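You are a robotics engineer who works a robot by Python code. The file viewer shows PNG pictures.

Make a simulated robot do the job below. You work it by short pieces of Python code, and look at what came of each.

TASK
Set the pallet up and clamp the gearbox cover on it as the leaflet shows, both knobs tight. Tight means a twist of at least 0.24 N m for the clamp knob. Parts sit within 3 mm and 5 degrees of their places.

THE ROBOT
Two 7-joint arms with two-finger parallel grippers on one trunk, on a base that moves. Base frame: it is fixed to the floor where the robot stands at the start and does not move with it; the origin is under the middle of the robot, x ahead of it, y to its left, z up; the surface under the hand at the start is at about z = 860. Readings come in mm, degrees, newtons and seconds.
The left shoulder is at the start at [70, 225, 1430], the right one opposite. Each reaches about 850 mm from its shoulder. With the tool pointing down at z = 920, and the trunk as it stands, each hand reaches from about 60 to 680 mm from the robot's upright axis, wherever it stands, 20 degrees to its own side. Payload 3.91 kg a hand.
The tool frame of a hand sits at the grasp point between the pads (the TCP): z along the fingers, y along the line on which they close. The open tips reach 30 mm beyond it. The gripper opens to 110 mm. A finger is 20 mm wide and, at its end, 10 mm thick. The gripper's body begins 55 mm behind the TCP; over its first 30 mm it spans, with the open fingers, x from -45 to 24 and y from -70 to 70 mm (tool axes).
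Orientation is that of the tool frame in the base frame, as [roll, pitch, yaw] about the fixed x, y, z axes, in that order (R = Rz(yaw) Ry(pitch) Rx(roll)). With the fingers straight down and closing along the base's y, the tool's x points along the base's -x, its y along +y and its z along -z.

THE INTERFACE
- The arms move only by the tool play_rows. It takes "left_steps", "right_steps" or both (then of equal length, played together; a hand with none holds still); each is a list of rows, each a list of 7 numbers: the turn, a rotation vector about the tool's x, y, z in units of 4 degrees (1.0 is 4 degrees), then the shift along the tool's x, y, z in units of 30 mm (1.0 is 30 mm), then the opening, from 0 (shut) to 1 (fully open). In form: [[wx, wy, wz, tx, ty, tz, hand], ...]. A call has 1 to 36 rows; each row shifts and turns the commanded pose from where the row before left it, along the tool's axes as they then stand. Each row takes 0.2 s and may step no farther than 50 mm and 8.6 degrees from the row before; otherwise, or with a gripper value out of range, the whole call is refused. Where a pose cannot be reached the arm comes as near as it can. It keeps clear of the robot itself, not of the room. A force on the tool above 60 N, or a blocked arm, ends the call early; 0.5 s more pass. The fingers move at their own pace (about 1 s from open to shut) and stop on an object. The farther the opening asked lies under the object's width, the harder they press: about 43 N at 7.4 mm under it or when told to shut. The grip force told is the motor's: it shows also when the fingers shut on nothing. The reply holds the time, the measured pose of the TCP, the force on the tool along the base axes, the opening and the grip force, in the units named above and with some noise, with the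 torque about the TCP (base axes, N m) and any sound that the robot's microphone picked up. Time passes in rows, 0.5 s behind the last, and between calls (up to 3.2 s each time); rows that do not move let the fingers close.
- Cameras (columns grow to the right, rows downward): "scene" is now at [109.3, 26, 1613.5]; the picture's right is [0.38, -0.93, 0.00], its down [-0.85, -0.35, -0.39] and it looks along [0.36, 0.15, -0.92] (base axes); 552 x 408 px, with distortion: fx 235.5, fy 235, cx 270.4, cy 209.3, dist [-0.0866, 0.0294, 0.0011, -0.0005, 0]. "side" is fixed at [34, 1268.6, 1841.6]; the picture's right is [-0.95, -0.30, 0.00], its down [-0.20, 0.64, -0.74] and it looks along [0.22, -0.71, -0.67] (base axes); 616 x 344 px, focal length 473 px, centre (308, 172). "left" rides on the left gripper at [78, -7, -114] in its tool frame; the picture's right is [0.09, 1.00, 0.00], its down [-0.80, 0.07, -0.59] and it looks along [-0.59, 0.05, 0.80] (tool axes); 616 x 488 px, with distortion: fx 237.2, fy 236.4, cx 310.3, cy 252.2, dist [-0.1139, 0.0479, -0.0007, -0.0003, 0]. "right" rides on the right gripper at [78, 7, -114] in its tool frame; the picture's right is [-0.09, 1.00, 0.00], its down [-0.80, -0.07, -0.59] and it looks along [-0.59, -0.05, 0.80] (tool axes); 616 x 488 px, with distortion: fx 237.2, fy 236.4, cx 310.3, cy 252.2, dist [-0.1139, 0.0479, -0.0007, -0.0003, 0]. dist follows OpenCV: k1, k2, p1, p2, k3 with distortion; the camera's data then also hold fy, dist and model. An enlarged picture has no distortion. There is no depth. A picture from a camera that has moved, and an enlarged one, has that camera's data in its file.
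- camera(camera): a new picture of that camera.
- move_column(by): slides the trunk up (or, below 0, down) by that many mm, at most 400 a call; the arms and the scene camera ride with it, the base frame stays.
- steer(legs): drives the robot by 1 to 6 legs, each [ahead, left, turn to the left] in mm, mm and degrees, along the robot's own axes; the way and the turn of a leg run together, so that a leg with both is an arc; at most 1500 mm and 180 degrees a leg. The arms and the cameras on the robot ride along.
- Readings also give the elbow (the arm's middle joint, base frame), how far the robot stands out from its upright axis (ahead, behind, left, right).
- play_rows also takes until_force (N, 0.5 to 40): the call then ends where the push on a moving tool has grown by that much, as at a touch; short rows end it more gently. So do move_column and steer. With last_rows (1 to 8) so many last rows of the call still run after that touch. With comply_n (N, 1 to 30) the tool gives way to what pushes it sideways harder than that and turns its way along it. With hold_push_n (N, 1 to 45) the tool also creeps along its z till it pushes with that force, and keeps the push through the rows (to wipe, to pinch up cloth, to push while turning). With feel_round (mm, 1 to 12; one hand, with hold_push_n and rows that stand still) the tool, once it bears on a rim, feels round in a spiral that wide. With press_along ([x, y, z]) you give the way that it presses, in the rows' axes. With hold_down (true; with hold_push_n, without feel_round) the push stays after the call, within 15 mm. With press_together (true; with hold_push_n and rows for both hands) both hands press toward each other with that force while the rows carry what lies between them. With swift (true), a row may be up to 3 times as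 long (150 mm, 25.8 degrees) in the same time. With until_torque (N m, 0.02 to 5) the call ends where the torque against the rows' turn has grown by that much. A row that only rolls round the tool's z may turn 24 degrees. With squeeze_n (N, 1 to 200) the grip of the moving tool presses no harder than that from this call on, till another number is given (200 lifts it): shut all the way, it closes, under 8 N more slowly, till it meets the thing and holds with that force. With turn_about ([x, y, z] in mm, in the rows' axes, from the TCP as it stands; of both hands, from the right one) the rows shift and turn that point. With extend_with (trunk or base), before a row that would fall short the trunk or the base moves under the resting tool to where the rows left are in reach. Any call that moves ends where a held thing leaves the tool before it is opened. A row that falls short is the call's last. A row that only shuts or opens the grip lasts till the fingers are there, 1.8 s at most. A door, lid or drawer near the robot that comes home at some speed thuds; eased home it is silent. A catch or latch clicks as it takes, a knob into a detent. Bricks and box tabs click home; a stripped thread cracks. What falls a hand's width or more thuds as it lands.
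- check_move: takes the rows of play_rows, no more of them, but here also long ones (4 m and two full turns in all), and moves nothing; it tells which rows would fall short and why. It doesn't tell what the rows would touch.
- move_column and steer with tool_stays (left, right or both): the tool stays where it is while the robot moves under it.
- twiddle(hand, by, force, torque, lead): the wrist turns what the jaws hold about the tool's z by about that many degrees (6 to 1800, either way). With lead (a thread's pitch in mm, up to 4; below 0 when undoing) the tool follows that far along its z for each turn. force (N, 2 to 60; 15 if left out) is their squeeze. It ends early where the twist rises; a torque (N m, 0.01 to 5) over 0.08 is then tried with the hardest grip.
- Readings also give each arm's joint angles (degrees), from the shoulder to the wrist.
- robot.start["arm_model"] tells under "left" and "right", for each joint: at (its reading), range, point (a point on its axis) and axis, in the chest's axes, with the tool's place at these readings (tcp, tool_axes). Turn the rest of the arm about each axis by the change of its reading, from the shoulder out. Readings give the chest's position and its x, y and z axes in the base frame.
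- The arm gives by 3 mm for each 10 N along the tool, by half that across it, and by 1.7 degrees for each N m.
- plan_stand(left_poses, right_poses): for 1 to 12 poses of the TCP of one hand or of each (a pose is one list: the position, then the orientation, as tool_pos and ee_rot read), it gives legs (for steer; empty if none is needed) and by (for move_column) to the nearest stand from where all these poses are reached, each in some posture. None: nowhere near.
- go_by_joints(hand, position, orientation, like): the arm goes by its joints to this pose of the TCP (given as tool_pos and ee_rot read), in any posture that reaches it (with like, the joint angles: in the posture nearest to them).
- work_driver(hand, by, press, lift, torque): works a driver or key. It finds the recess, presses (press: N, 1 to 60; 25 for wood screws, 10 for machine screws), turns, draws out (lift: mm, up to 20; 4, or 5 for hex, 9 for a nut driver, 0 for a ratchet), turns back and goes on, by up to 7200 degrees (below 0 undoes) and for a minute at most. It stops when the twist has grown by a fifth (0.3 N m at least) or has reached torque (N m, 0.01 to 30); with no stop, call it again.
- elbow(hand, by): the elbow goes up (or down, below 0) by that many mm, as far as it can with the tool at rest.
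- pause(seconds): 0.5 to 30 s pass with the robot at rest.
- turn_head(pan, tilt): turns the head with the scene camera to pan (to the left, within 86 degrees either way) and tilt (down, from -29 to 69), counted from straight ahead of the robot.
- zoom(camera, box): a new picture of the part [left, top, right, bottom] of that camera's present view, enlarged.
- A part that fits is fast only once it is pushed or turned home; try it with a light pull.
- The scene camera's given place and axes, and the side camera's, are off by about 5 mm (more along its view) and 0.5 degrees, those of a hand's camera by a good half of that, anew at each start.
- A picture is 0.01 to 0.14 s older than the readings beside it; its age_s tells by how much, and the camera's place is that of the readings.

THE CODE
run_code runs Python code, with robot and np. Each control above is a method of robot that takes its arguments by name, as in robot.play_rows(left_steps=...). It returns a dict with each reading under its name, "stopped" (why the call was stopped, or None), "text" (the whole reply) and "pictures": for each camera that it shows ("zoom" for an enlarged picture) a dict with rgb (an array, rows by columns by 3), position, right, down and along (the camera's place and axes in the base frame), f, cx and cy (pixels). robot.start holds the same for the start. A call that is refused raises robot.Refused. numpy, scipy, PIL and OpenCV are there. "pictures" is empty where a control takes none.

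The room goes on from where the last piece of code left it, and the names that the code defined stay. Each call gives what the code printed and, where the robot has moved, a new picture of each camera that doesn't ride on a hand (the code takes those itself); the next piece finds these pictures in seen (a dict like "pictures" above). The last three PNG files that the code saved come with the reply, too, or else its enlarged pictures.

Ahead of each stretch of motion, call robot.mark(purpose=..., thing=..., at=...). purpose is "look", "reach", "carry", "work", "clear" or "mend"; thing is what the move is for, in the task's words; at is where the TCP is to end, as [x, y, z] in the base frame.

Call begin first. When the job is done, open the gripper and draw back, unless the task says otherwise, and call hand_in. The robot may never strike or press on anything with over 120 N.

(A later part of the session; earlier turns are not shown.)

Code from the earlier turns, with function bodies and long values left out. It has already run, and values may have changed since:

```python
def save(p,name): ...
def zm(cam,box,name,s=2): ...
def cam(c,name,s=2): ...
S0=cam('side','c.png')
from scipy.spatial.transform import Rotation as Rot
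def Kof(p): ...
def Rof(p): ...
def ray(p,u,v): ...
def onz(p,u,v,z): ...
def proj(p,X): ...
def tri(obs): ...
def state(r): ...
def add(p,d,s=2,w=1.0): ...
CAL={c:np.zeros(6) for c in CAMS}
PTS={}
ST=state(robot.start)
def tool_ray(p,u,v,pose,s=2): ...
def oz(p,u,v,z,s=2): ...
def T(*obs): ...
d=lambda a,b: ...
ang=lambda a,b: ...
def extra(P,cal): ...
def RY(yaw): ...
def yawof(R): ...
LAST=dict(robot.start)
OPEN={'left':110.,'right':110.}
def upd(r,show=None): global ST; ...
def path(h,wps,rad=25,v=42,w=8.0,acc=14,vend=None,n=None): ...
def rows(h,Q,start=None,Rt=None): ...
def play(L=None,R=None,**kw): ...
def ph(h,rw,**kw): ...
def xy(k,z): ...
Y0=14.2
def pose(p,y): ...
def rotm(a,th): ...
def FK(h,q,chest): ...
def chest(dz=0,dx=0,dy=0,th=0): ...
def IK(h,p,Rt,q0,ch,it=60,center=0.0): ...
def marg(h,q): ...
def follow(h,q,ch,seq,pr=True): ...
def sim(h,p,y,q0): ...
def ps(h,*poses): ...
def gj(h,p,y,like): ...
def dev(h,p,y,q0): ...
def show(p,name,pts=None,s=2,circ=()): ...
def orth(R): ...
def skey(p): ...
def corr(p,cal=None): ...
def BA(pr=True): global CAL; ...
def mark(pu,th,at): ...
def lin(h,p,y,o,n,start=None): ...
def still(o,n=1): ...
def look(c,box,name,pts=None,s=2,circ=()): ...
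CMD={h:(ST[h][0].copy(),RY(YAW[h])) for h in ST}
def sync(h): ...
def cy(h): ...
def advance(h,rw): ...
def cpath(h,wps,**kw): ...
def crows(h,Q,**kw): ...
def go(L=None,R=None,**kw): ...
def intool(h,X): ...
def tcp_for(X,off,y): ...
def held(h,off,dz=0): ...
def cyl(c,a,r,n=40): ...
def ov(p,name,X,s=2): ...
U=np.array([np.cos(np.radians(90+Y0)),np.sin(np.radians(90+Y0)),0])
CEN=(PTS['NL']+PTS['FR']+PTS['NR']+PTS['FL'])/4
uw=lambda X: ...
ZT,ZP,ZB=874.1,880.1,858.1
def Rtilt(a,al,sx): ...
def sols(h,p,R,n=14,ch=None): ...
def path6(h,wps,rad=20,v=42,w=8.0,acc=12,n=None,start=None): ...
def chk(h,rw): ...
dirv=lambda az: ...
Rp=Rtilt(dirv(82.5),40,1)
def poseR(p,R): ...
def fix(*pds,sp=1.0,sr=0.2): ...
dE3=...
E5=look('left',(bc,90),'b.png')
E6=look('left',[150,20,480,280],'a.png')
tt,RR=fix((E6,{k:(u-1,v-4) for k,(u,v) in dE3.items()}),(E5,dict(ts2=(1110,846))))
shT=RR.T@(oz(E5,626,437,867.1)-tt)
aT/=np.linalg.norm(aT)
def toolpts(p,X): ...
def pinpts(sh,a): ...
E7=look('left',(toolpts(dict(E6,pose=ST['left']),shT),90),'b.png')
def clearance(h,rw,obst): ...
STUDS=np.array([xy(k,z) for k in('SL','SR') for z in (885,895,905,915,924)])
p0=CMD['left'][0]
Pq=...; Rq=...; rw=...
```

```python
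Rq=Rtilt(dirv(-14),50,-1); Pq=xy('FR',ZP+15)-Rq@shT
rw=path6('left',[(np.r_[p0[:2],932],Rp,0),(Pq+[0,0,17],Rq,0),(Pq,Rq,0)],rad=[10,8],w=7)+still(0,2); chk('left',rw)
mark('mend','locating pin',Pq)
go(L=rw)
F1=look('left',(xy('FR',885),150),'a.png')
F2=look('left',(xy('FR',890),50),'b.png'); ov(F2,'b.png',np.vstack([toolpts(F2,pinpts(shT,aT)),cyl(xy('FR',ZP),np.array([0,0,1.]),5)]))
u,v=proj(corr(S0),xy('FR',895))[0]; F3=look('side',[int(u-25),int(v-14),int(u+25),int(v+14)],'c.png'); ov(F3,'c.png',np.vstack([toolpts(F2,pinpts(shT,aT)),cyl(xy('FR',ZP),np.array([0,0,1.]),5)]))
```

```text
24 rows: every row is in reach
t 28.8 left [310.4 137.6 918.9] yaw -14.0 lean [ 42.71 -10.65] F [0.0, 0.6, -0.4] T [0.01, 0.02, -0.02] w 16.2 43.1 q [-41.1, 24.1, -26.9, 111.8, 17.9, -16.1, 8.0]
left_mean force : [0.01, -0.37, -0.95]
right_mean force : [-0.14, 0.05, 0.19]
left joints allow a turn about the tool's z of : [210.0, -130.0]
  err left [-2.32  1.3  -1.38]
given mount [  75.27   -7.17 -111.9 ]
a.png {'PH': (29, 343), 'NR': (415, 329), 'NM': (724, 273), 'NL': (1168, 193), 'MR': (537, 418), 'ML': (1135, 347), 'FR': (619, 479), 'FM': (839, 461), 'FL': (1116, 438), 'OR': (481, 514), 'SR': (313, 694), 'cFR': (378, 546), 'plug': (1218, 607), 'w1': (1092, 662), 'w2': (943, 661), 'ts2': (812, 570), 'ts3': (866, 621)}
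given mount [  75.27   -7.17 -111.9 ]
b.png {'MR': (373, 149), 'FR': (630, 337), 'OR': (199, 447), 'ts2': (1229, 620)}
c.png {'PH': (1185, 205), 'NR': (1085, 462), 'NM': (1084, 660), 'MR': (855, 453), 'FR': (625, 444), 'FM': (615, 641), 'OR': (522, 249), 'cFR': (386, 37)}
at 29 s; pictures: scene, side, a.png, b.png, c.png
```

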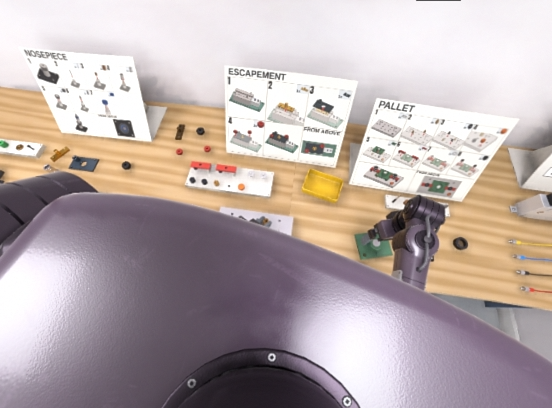

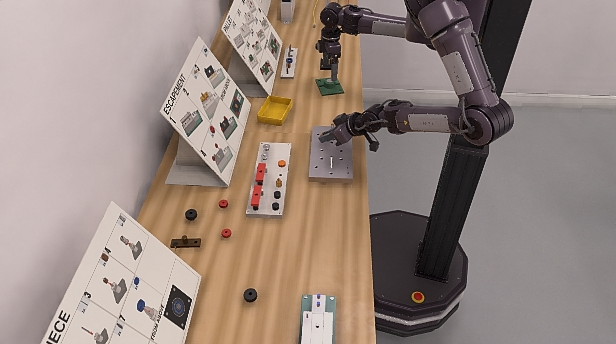

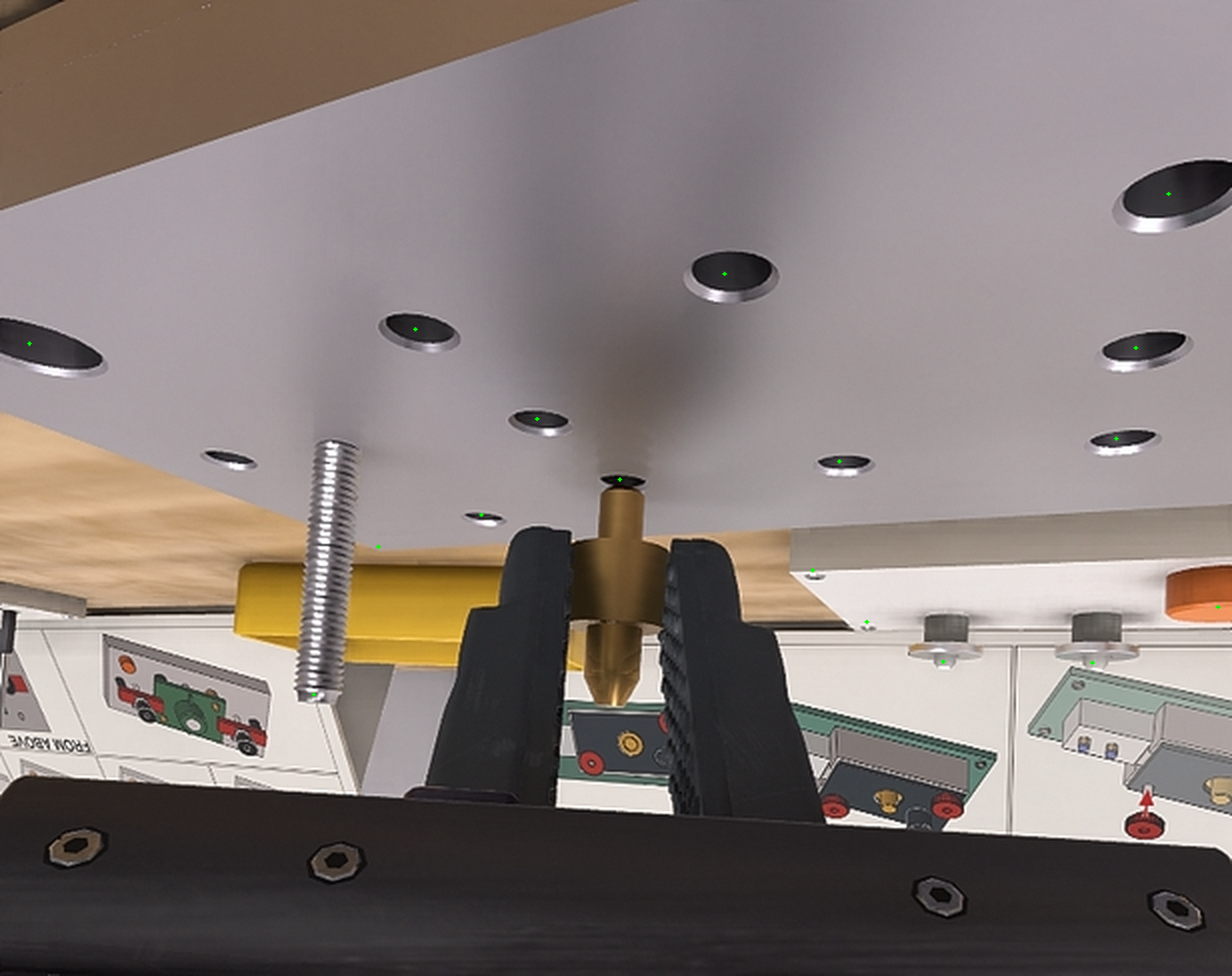

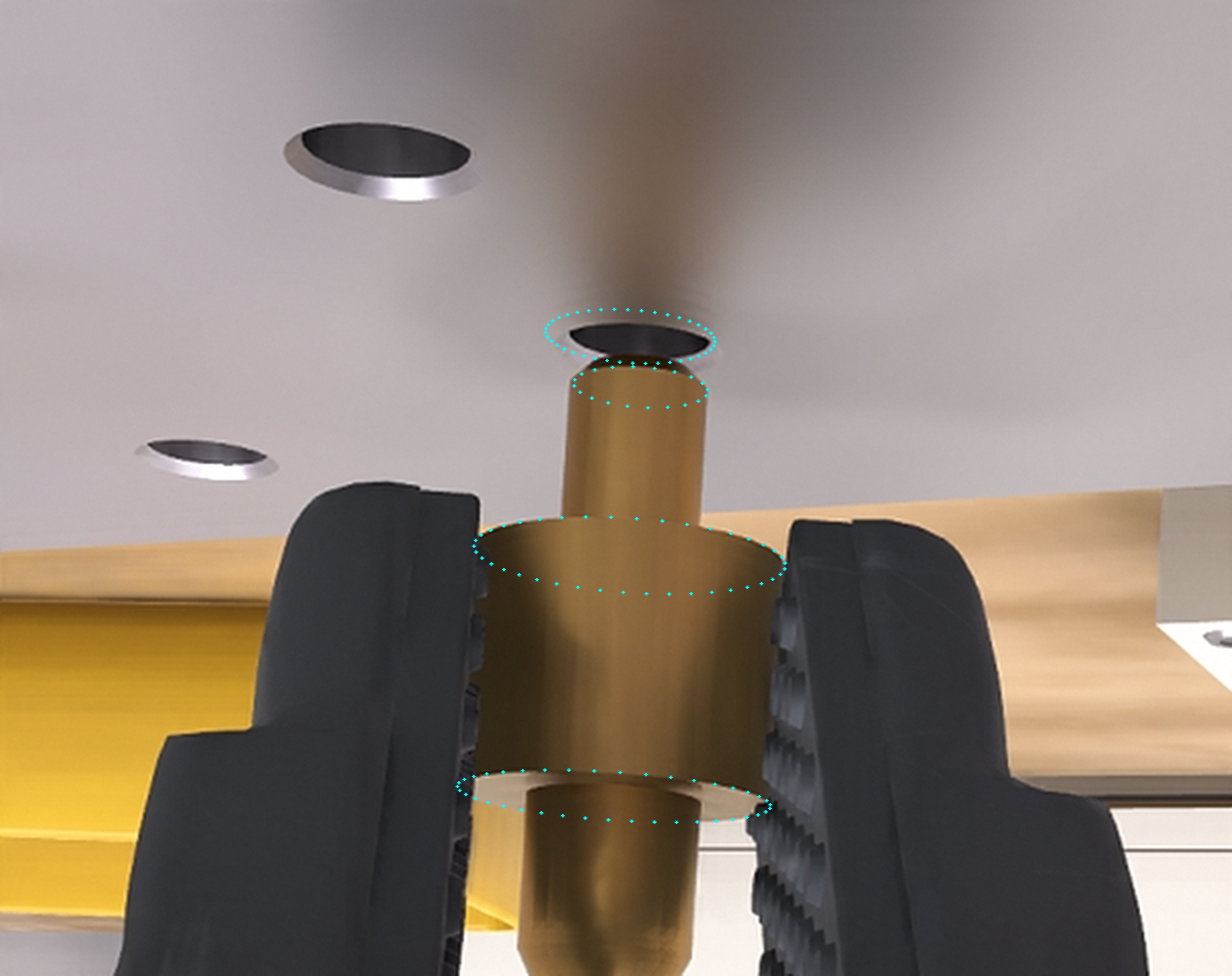

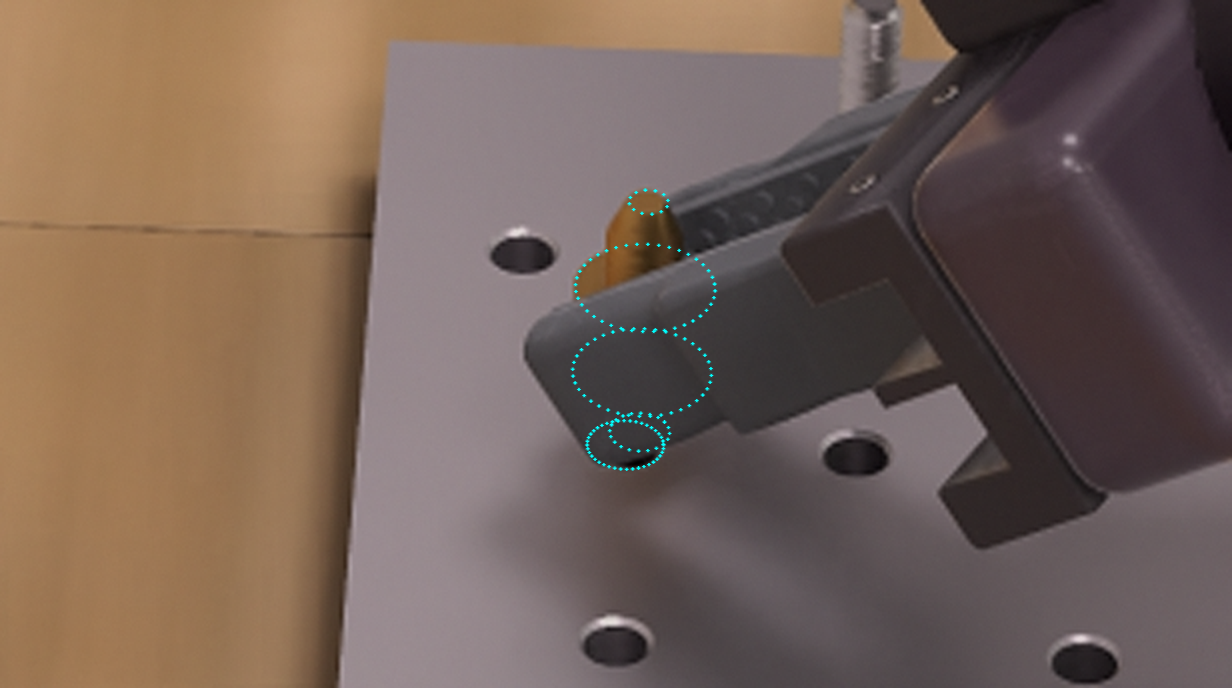

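```python
dF=dict(NR=(420,333),NM=(731,278),MR=(540,422),ML=(1144,352),FM=(844,465),FL=(1123,443),OR=(484,519))
tt,RR=fix((F1,dF),(F2,dict(MR=(383,163),OR=(206,459))))
print('true-cmd',tt-CMD['left'][0])
print('spigot end',tt+RR@(shT+10.5*aT)-xy('FR',ZP),'nose',tt+RR@(shT-28*aT)-xy('FR',ZP))
X,e=T((F1,612,707),(F3,646,203)); print('nose tri',X-xy('FR',ZP),e)
print(LAST['chest position'],LAST['chest axes'])
```

```text
bias [ 0.54 -0.79 -0.88  0.03  0.09  0.02] res px [-1.26  0.31 -0.04  0.02  0.19  0.76  0.02  0.19 -0.4   0.27 -0.49 -0.3  -0.88 -0.87  0.65 -0.34  0.31  0.  ]
true-cmd [-1.78  0.51 -2.26]
spigot end [-1.71  0.51  2.29] nose [-1.78  0.52 40.79]
nose tri [-1.97  1.08 41.16] [0.05, 0.05]
[1.8, 0.2, 1429.4] [[1.0, 0.0, -0.0015], [0.0, 1.0, -0.0003], [0.0015, 0.0003, 1.0]]
at 29 s; pictures: none, as the robot has not moved
```

```python
go(L=still(0,2))
F1=look('left',(xy('FR',885),150),'a.png')
u,v=proj(corr(S0),xy('FR',895))[0]; F3=look('side',[int(u-25),int(v-14),int(u+25),int(v+14)],'c.png',pts={}); ov(F3,'c.png',np.vstack([toolpts(F1,pinpts(shT,aT)),cyl(xy('FR',ZP),np.array([0,0,1.]),5)]))
```

```text
t 29.3 left [310.1 137.5 918.9] yaw -14.0 lean [ 42.71 -10.65] F [0.3, -0.8, -0.6] T [-0.01, 0.02, -0.02] w 16.2 43.5 q [-41.1, 24.1, -26.9, 111.8, 17.9, -16.1, 8.0]
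left_mean force : [-0.12, -0.1, -0.71]
right_mean force : [0.44, -0.04, 0.19]
left joints allow a turn about the tool's z of : [210.0, -130.0]
  err left [-2.62  1.2  -1.38]
given mount [  75.07   -7.05 -111.97]
a.png {'PH': (31, 344), 'NR': (417, 330), 'NM': (725, 275), 'NL': (1168, 196), 'MR': (538, 419), 'ML': (1135, 349), 'FR': (620, 480), 'FM': (839, 462), 'FL': (1116, 439), 'OR': (482, 515), 'SR': (315, 694), 'cFR': (379, 547), 'plug': (1217, 607), 'w1': (1092, 662), 'w2': (943, 661), 'ts2': (813, 570), 'ts3': (867, 621)}
at 29 s; pictures: scene, side, a.png, c.png
```

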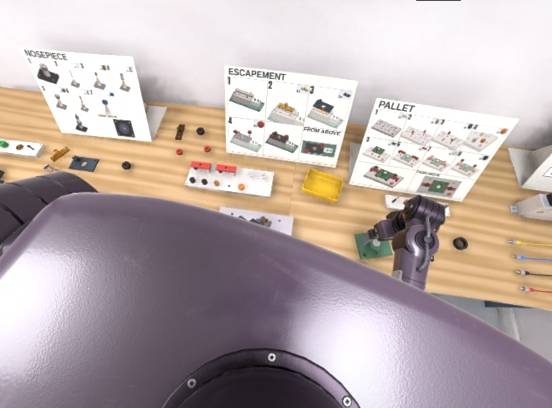

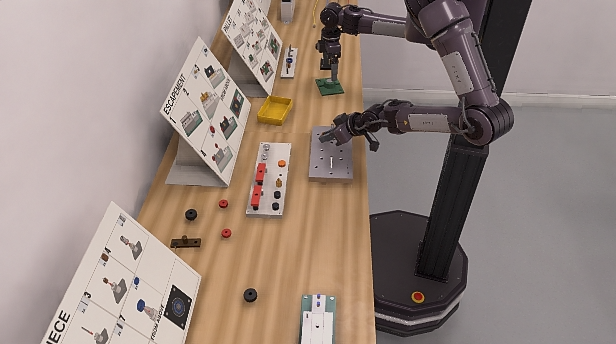

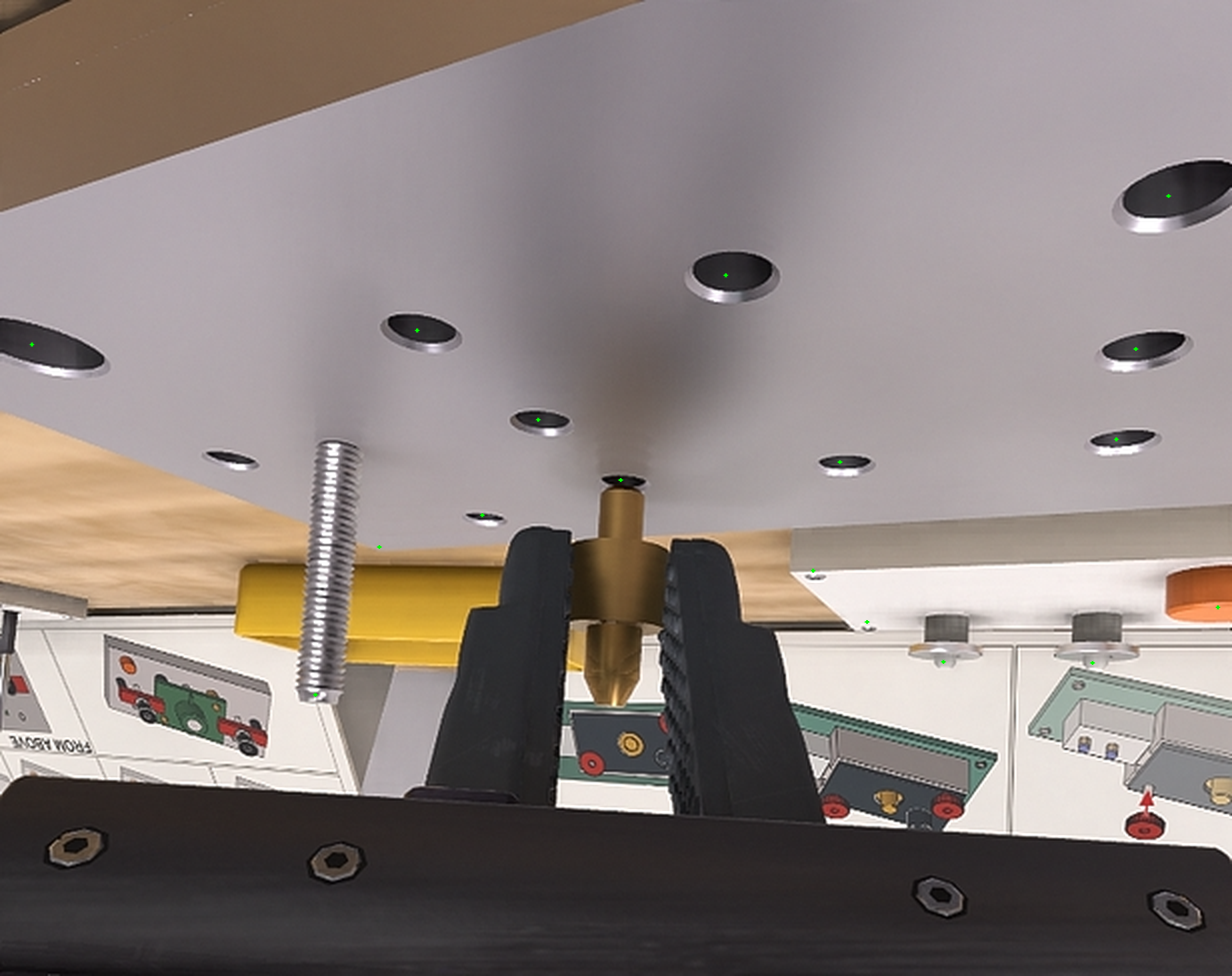

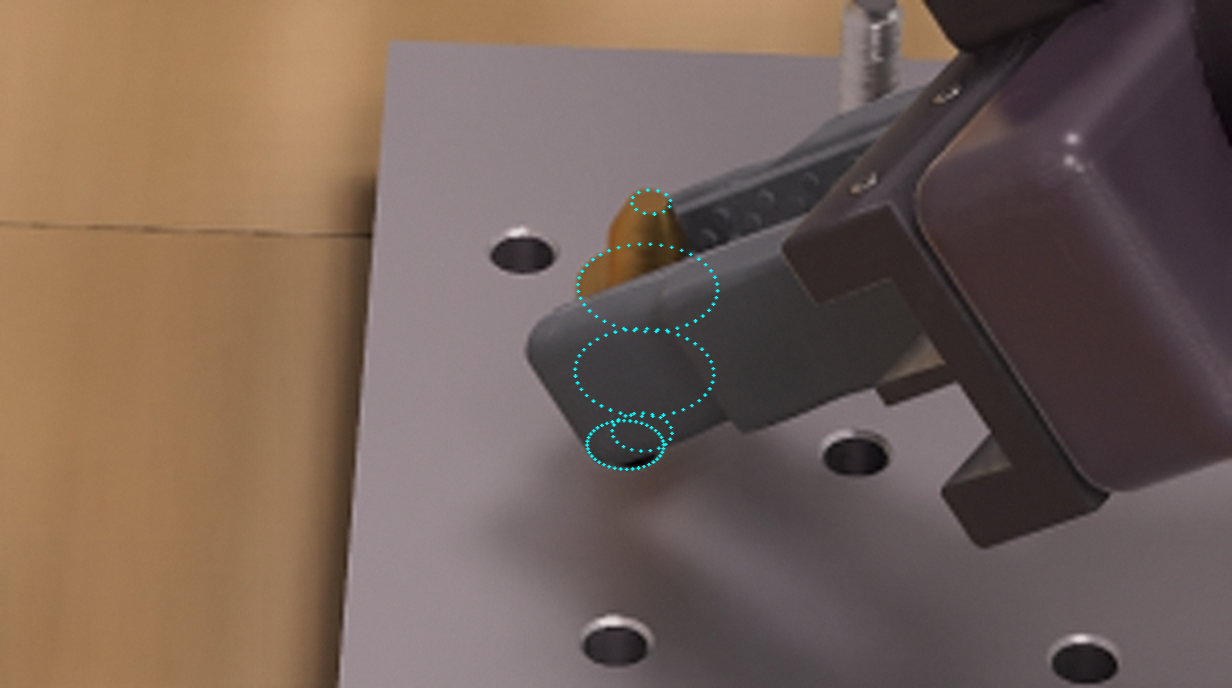

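```python
def rel(h,ds,o=None):
    R=CMD[h][1]; o=OPEN[h] if o is None else o
    return [[0.,0,0]+[float(x) for x in R.T@np.array(d_,float)/30]+[o/110] for d_ in ds]
mark('mend','locating pin',CMD['left'][0]+[0,0,-11])
go(L=rel('left',[[2.1,-0.6,0],[0,0,-1],[0,0,-2],[0,0,-2],[0,0,-2.5],[0,0,-2.5]]),until_force=6)
F2=look('left',(xy('FR',890),50),'b.png'); ov(F2,'b.png',np.vstack([toolpts(F2,pinpts(shT,aT)),cyl(xy('FR',ZP),np.array([0,0,1.]),5)]))
F3=look('side',[int(u-25),int(v-14),int(u+25),int(v+14)],'c.png',pts={}); ov(F3,'c.png',pinpts(xy('FR',ZP),np.array([0,0,-1.])))
```

```text
t 30.9 left [313.2 135.8 908.8] yaw -13.9 lean [ 42.74 -10.55] F [-0.5, -0.2, -0.4] T [0.0, 0.05, 0.02] w 16.2 43.1 q [-39.9, 23.4, -27.1, 109.5, 17.5, -15.1, 8.3]
left joints allow a turn about the tool's z of : [210.0, -130.0]
  err left [-1.62  0.1  -1.48]
given mount [  75.38   -6.94 -113.3 ]
b.png {'MR': (361, 161), 'FR': (627, 326), 'OR': (178, 415)}
at 31 s; pictures: scene, side, b.png, c.png
```

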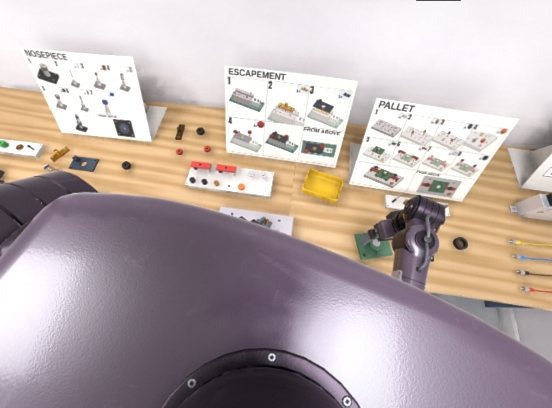

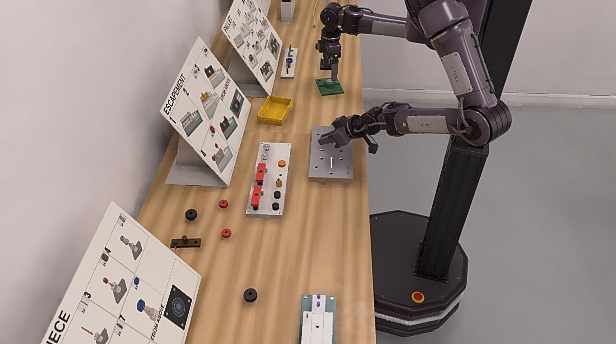

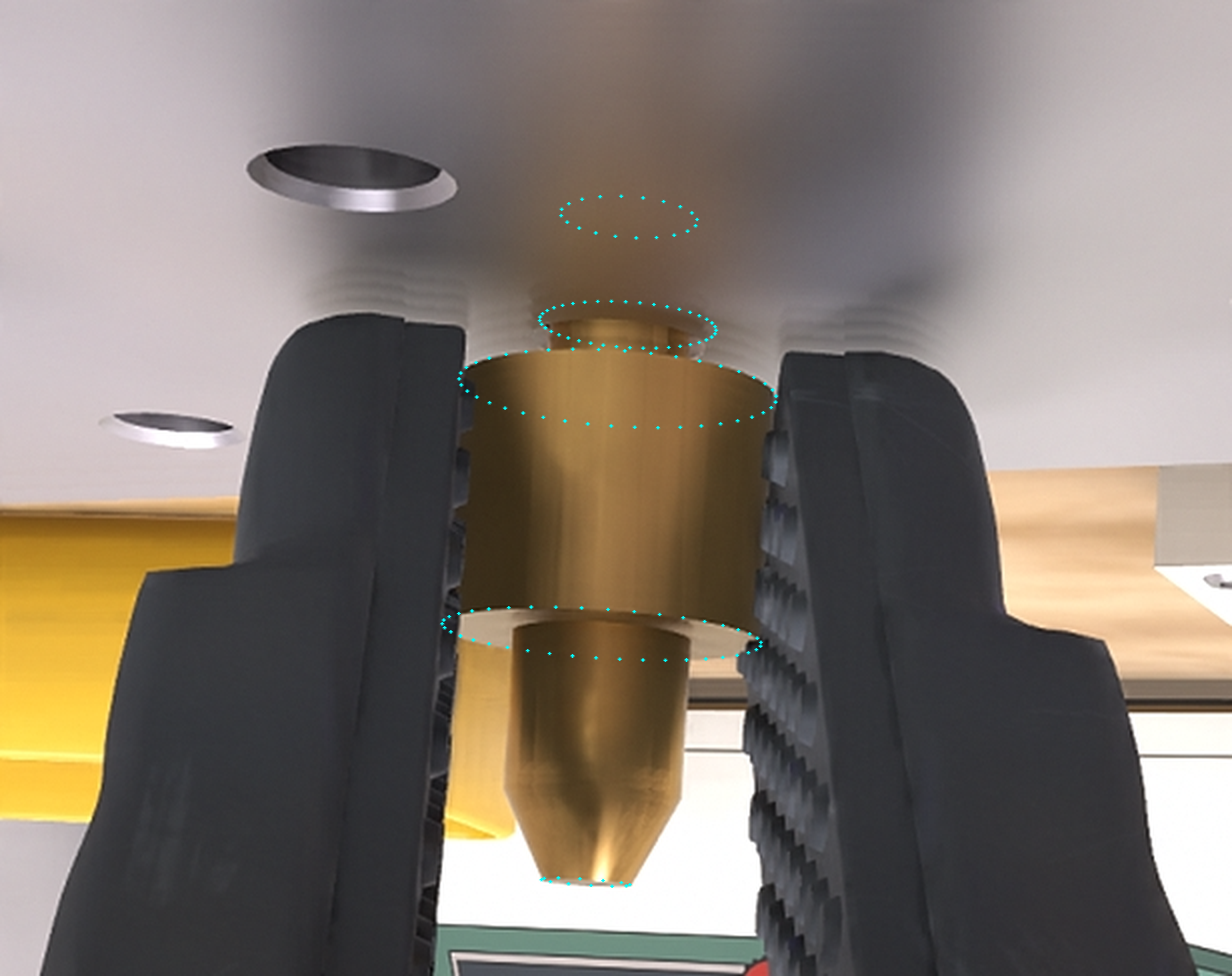

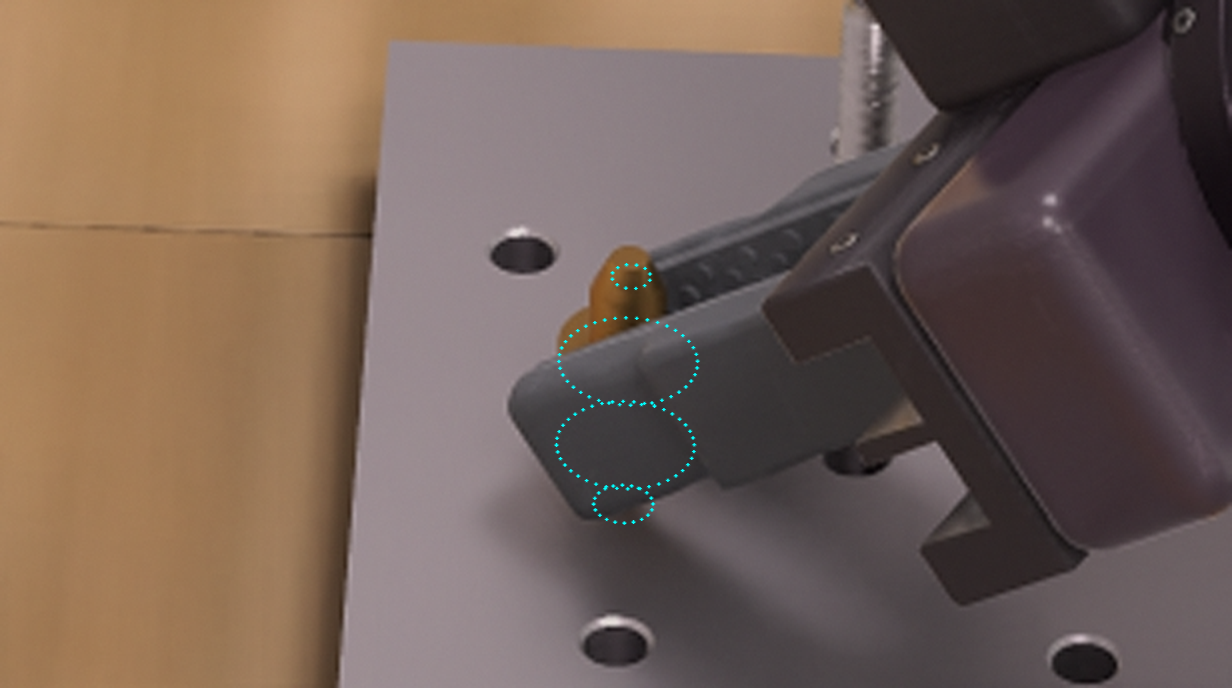

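```python
mark('clear','locating pin',CMD['left'][0])
go(L=still(30))
DN=np.array([0,0,-1.])
F2=look('left',(xy('FR',890),50),'b.png',pts={}); ov(F2,'b.png',pinpts(xy('FR',ZP),DN))
F3=look('side',[int(u-25),int(v-14),int(u+25),int(v+14)],'c.png',pts={}); ov(F3,'c.png',pinpts(xy('FR',ZP),DN))
```

```text
t 31.9 left [315.7 136.5 909.7] yaw -14.2 lean [ 42.54 -10.79] F [0.3, -0.2, -0.5] T [-0.03, 0.01, -0.01] w 30.0 0.1 q [-39.8, 23.5, -27.0, 109.6, 17.3, -15.4, 8.4]
left_mean force : [-0.45, 0.15, 0.07]
right_mean force : [0.09, -0.1, 0.13]
left joints allow a turn about the tool's z of : [210.0, -130.0]
  err left [ 0.88  0.8  -0.58]
given mount [  77.91   -5.91 -114.31]
at 32 s; pictures: scene, side, b.png, c.png
```

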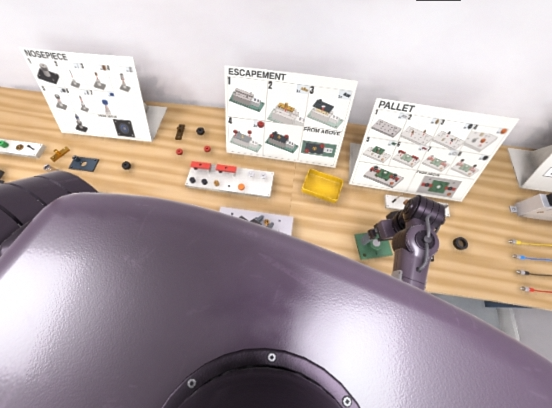

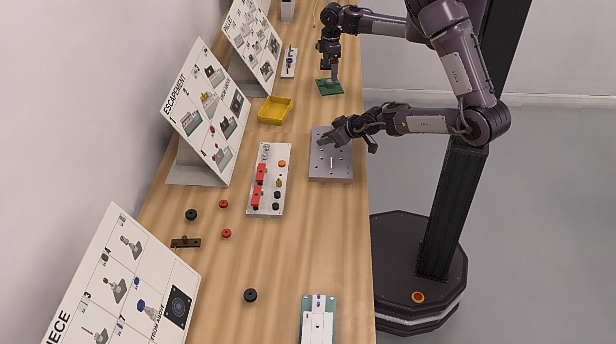

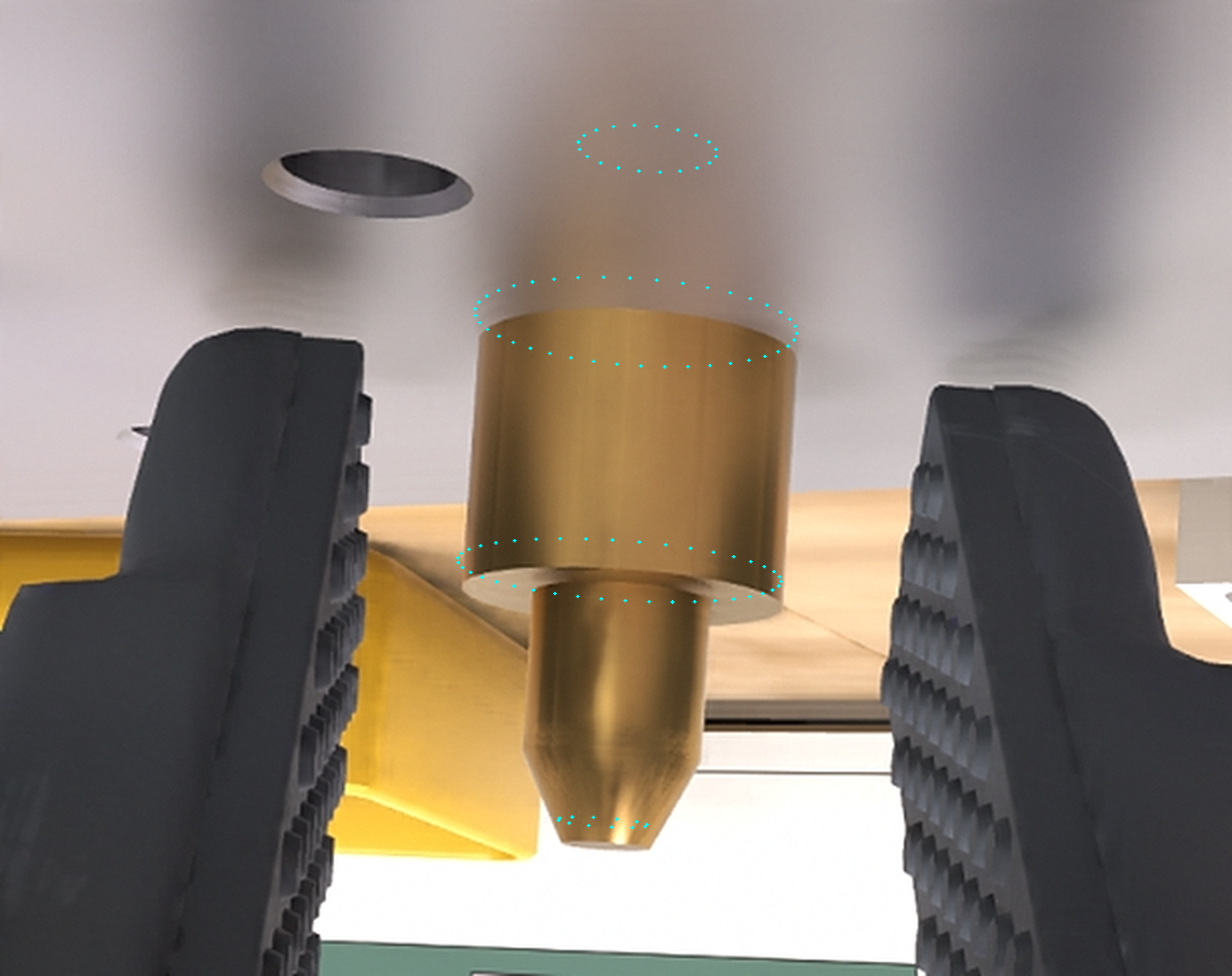

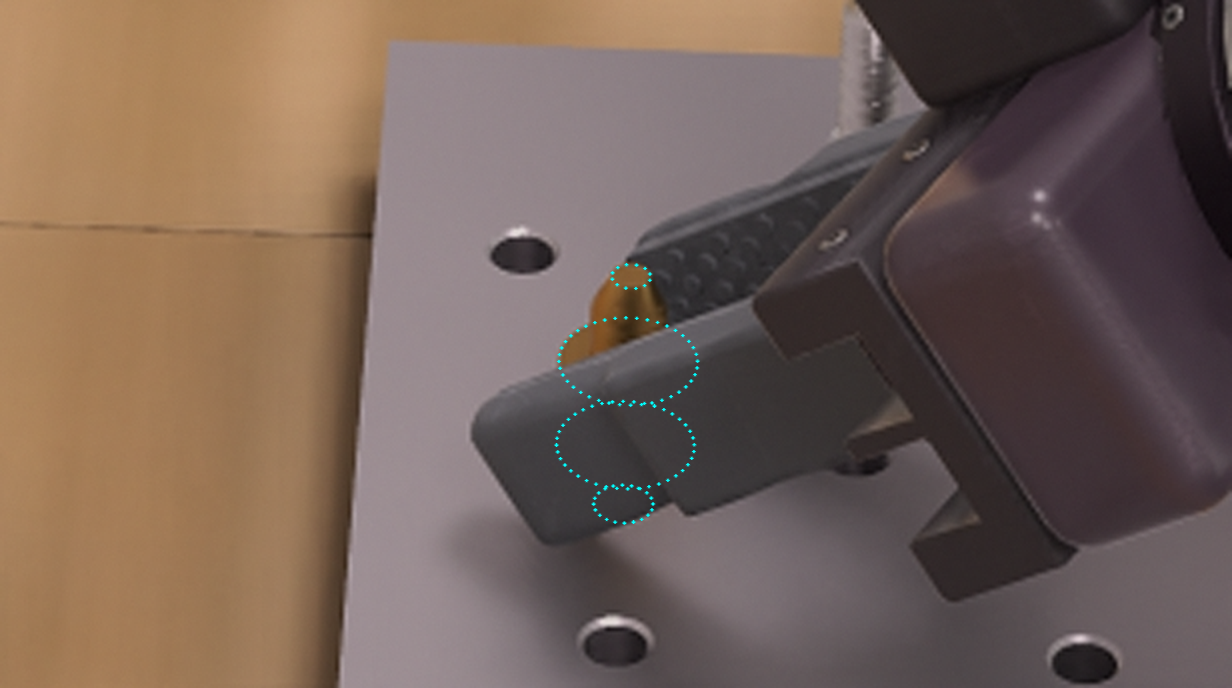

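```python
from scipy.ndimage import map_coordinates, gaussian_filter
def findc(p,X,r,rng_=3.0,arc=None,dr=0.25):
    q=corr(p); im=p.setdefault('_g',gaussian_filter(np.asarray(p['rgb'],float),(0.7,0.7,0)))
    a=np.linspace(0,2*np.pi,49)[:-1] if arc is None else np.radians(np.concatenate([np.linspace(x,y,24) for x,y in arc])); n=np.c_[np.cos(a),np.sin(a),0*a]; best=np.zeros(3)
    for R_,st in ((rng_,0.25),(0.3,0.05)):
        g=np.arange(-R_,R_+1e-6,st); O=np.array([[x,y,0] for x in g for y in g])+best
        vals=[]
        for rr in (r-dr,r+dr):
            uv=proj(q,(X+O[:,None,:]+rr*n[None]).reshape(-1,3))-.5
            vals.append(np.stack([map_coordinates(im[...,c],[uv[:,1],uv[:,0]],order=1,mode='nearest') for c in range(3)],1))
        sc=np.sqrt(np.linalg.norm(vals[1]-vals[0],axis=1)).reshape(len(O),-1).mean(1); best=O[sc.argmax()]
    return X+best,sc.max()
HOLES=['NR','NM','NL','MR','ML','FM','FL','OR','OL','HL','HR']
PTS['HR']=CEN-106*U; PTS['HR'][2]=PTS['HL'][2]
def auto(p,feats,thr=3.5,pr=True):
    CAL.pop(skey(p),None); d={}
    for k,r in feats.items():
        uv=proj(corr(p),PTS[k])[0]
        if not(20<uv[0]<596 and 20<uv[1]<468): continue
        X,sc=findc(p,PTS[k],r)
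        if pr: print('   ',k,(X-PTS[k])[:2],round(sc,1))
        if sc>thr: d[k]=tuple(proj(corr(p),X)[0]*2-.5)
    return d
for k in ('pin1',): PTS['pinFR']=xy('FR',ZP+28)
p0=CMD['left'][0]; T2=xy('pin2',938)
rw=path6('left',[(p0+[0,0,36],Rq,30),(T2+[0,0,12],Y0,30),(T2,Y0,30)],rad=[12,6])+still(30,1); chk('left',rw); print(clearance('left',rw,STUDS))
mark('reach','locating pin',xy('pin2',906))
go(L=rw)
G1=look('left',(xy('pin2',890),100),'a.png')
```

```text
13 rows: every row is in reach
[22.95 78.07 19.56]
t 35.0 left [399.6 353.4 938.2] yaw 14.5 lean [-0.12  0.07] F [0.3, -0.2, 0.1] T [-0.02, -0.03, -0.01] w 30.0 0.0 q [3.1, -3.3, 36.9, 91.7, -65.7, -94.9, 43.2]
left joints allow a turn about the tool's z of : [20.0, -240.0]
  err left [-2.62 -0.56  0.2 ]
given mount [  76.55   -5.88 -112.68]
a.png {'pin1': (247, 516), 'pin2': (621, 546), 'rest1': (965, 520), 'cl1': (406, 876), 'cl2': (1058, 918), 'c1b': (667, 835), 'c1c': (650, 949), 'c1d': (159, 917), 'c1a': (147, 801)}
at 35 s; pictures: scene, side, a.png
```

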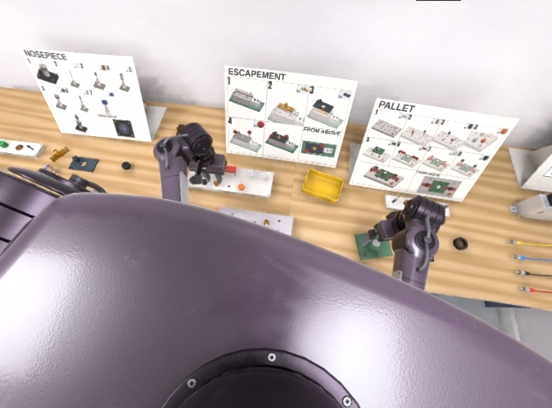

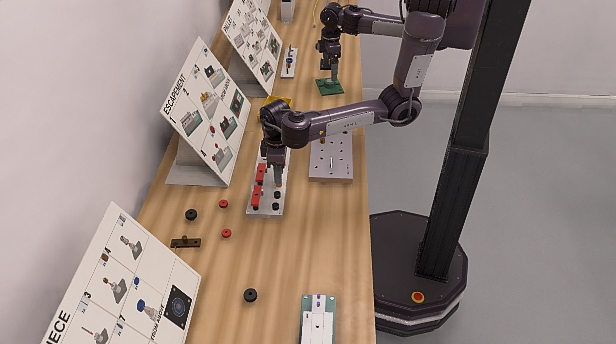

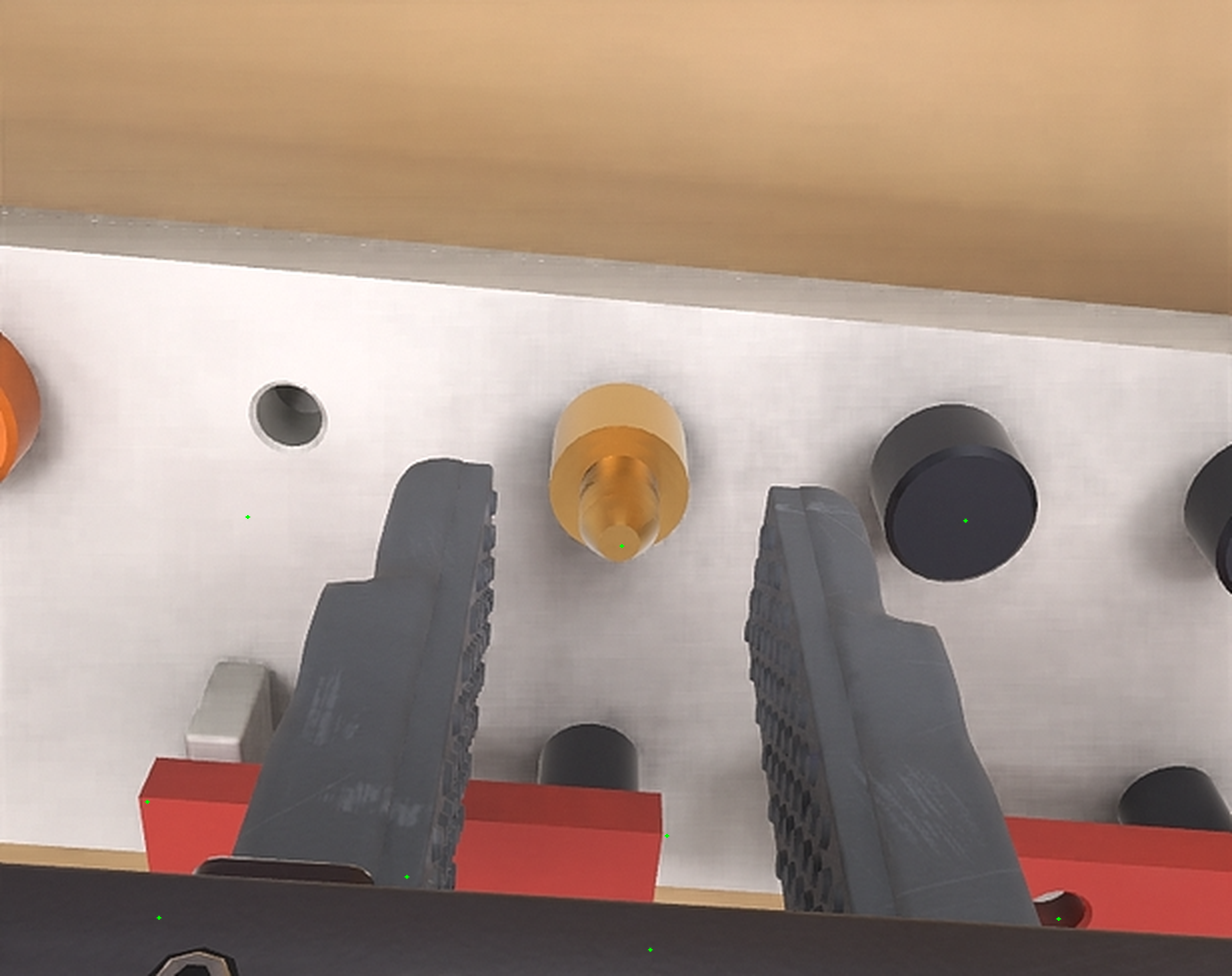

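```python
T2=xy('pin2',906)+[1.2,0.3,0]
go(L=path6('left',[(T2,Y0,30)],v=12,acc=6)+still(0))
G2=look('left',(xy('pin2',890),100),'a.png',circ=[(xy('pin2',ZT),9),(xy('pin2',ZT+14),9)])
off=intool('left',xy('pin2',ZT)); print(off)
```

```text
t 37.1 left [403.1 355.3 906. ] yaw 14.4 lean [-0.12  0.07] F [-0.4, -2.4, 3.0] T [-0.05, 0.02, 0.03] w 16.4 43.0 q [0.1, 4.1, 28.8, 86.0, -61.0, -85.8, 46.4]
left joints allow a turn about the tool's z of : [280.0, -260.0]
  err left [-0.32  1.04  0.  ]
given mount [  78.36   -6.68 -112.98]
a.png {'pin1': (163, 526), 'pin2': (616, 558), 'rest1': (1025, 516), 'cl1': (366, 925), 'cl2': (1127, 969), 'c1b': (670, 880), 'c1d': (78, 969), 'c1a': (58, 843)}
[ 1.13 -1.13 31.9 ]
at 37 s; pictures: scene, side, a.png
```

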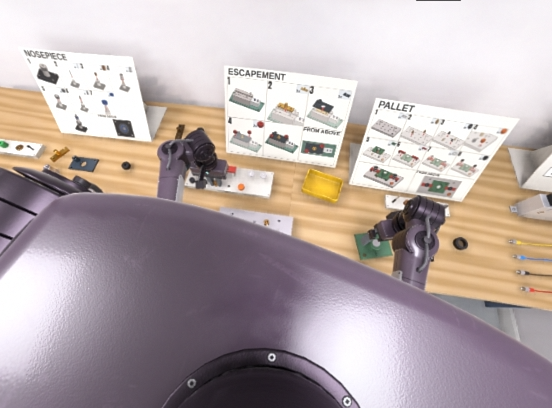

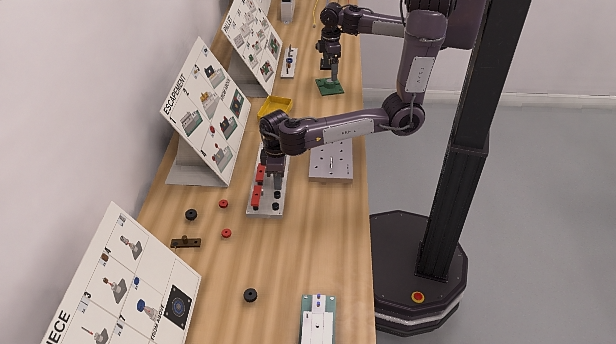

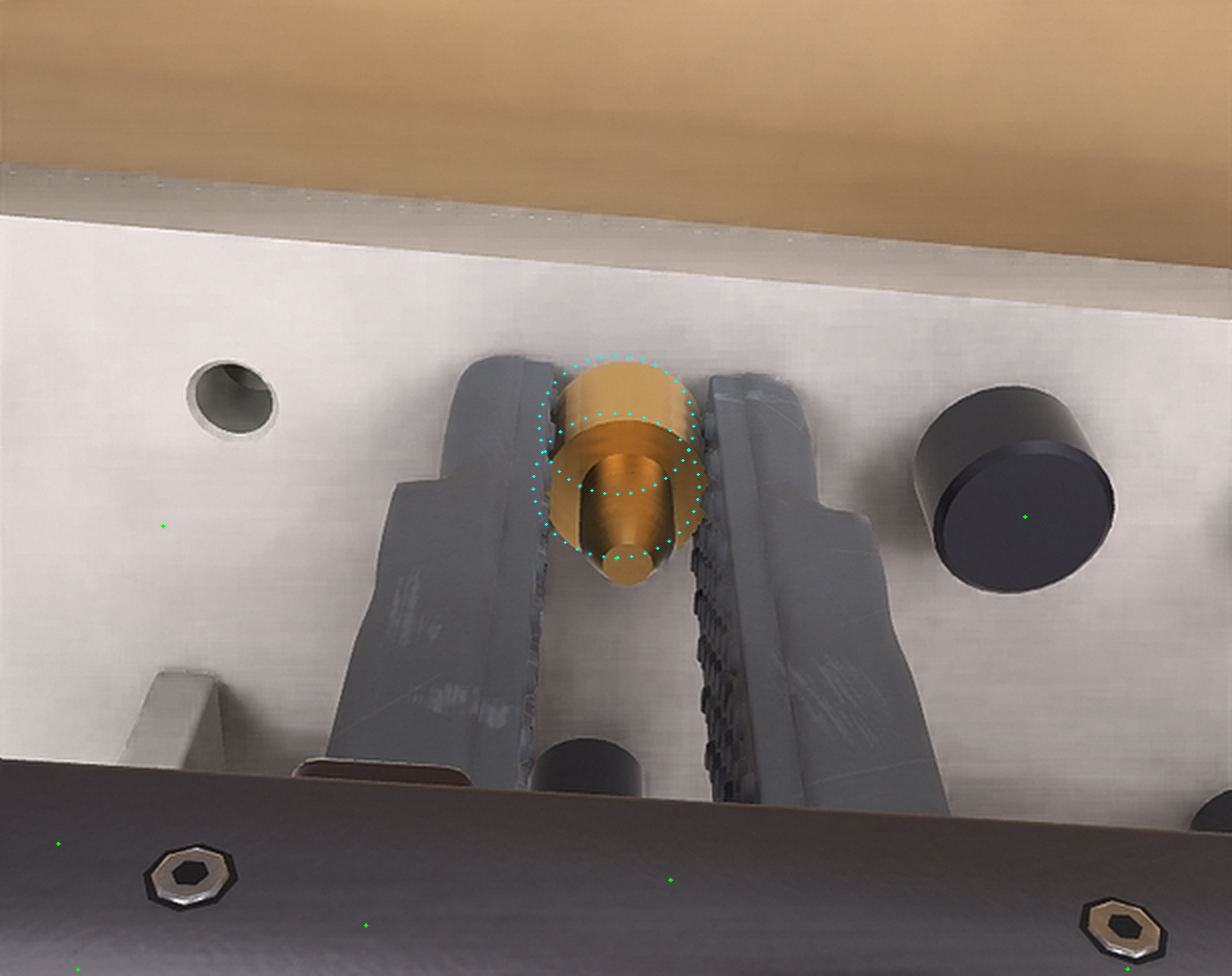

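```python
def tz(p,u,v,z):
    q=corr(dict(p,pose=(np.zeros(3),np.eye(3)))); return onz(q,(u+.5)/2,(v+.5)/2,z)
o_=tz(G2,628,564,3.9); print(o_); off=np.r_[o_[:2],31.9]
ZA=np.array([0,0,1.])
tgt=tcp_for(xy('NL',ZP+15),off,Y0)
mark('carry','locating pin',tgt-[0,0,15])
go(L=rel('left',[[0,0,2],[0,0,3.5],[0,0,4.5],[0,0,5]]))
G3=look('left',(held('left',off),100),'a.png',pts={}); ov(G3,'a.png',toolpts(G3,pinpts(off,ZA)))
```

```text
[0.57 0.22 3.9 ]
t 38.5 left [400.4 356.5 920.3] yaw 14.5 lean [-0.12  0.07] F [-0.1, 0.2, -0.6] T [-0.05, 0.01, 0.0] w 16.4 43.1 q [1.3, 0.8, 32.6, 88.6, -63.3, -90.0, 45.1]
left joints allow a turn about the tool's z of : [240.0, -250.0]
  err left [-3.02  2.24 -0.7 ]
given mount [  76.73   -6.97 -113.38]
at 39 s; pictures: scene, side, a.png
```

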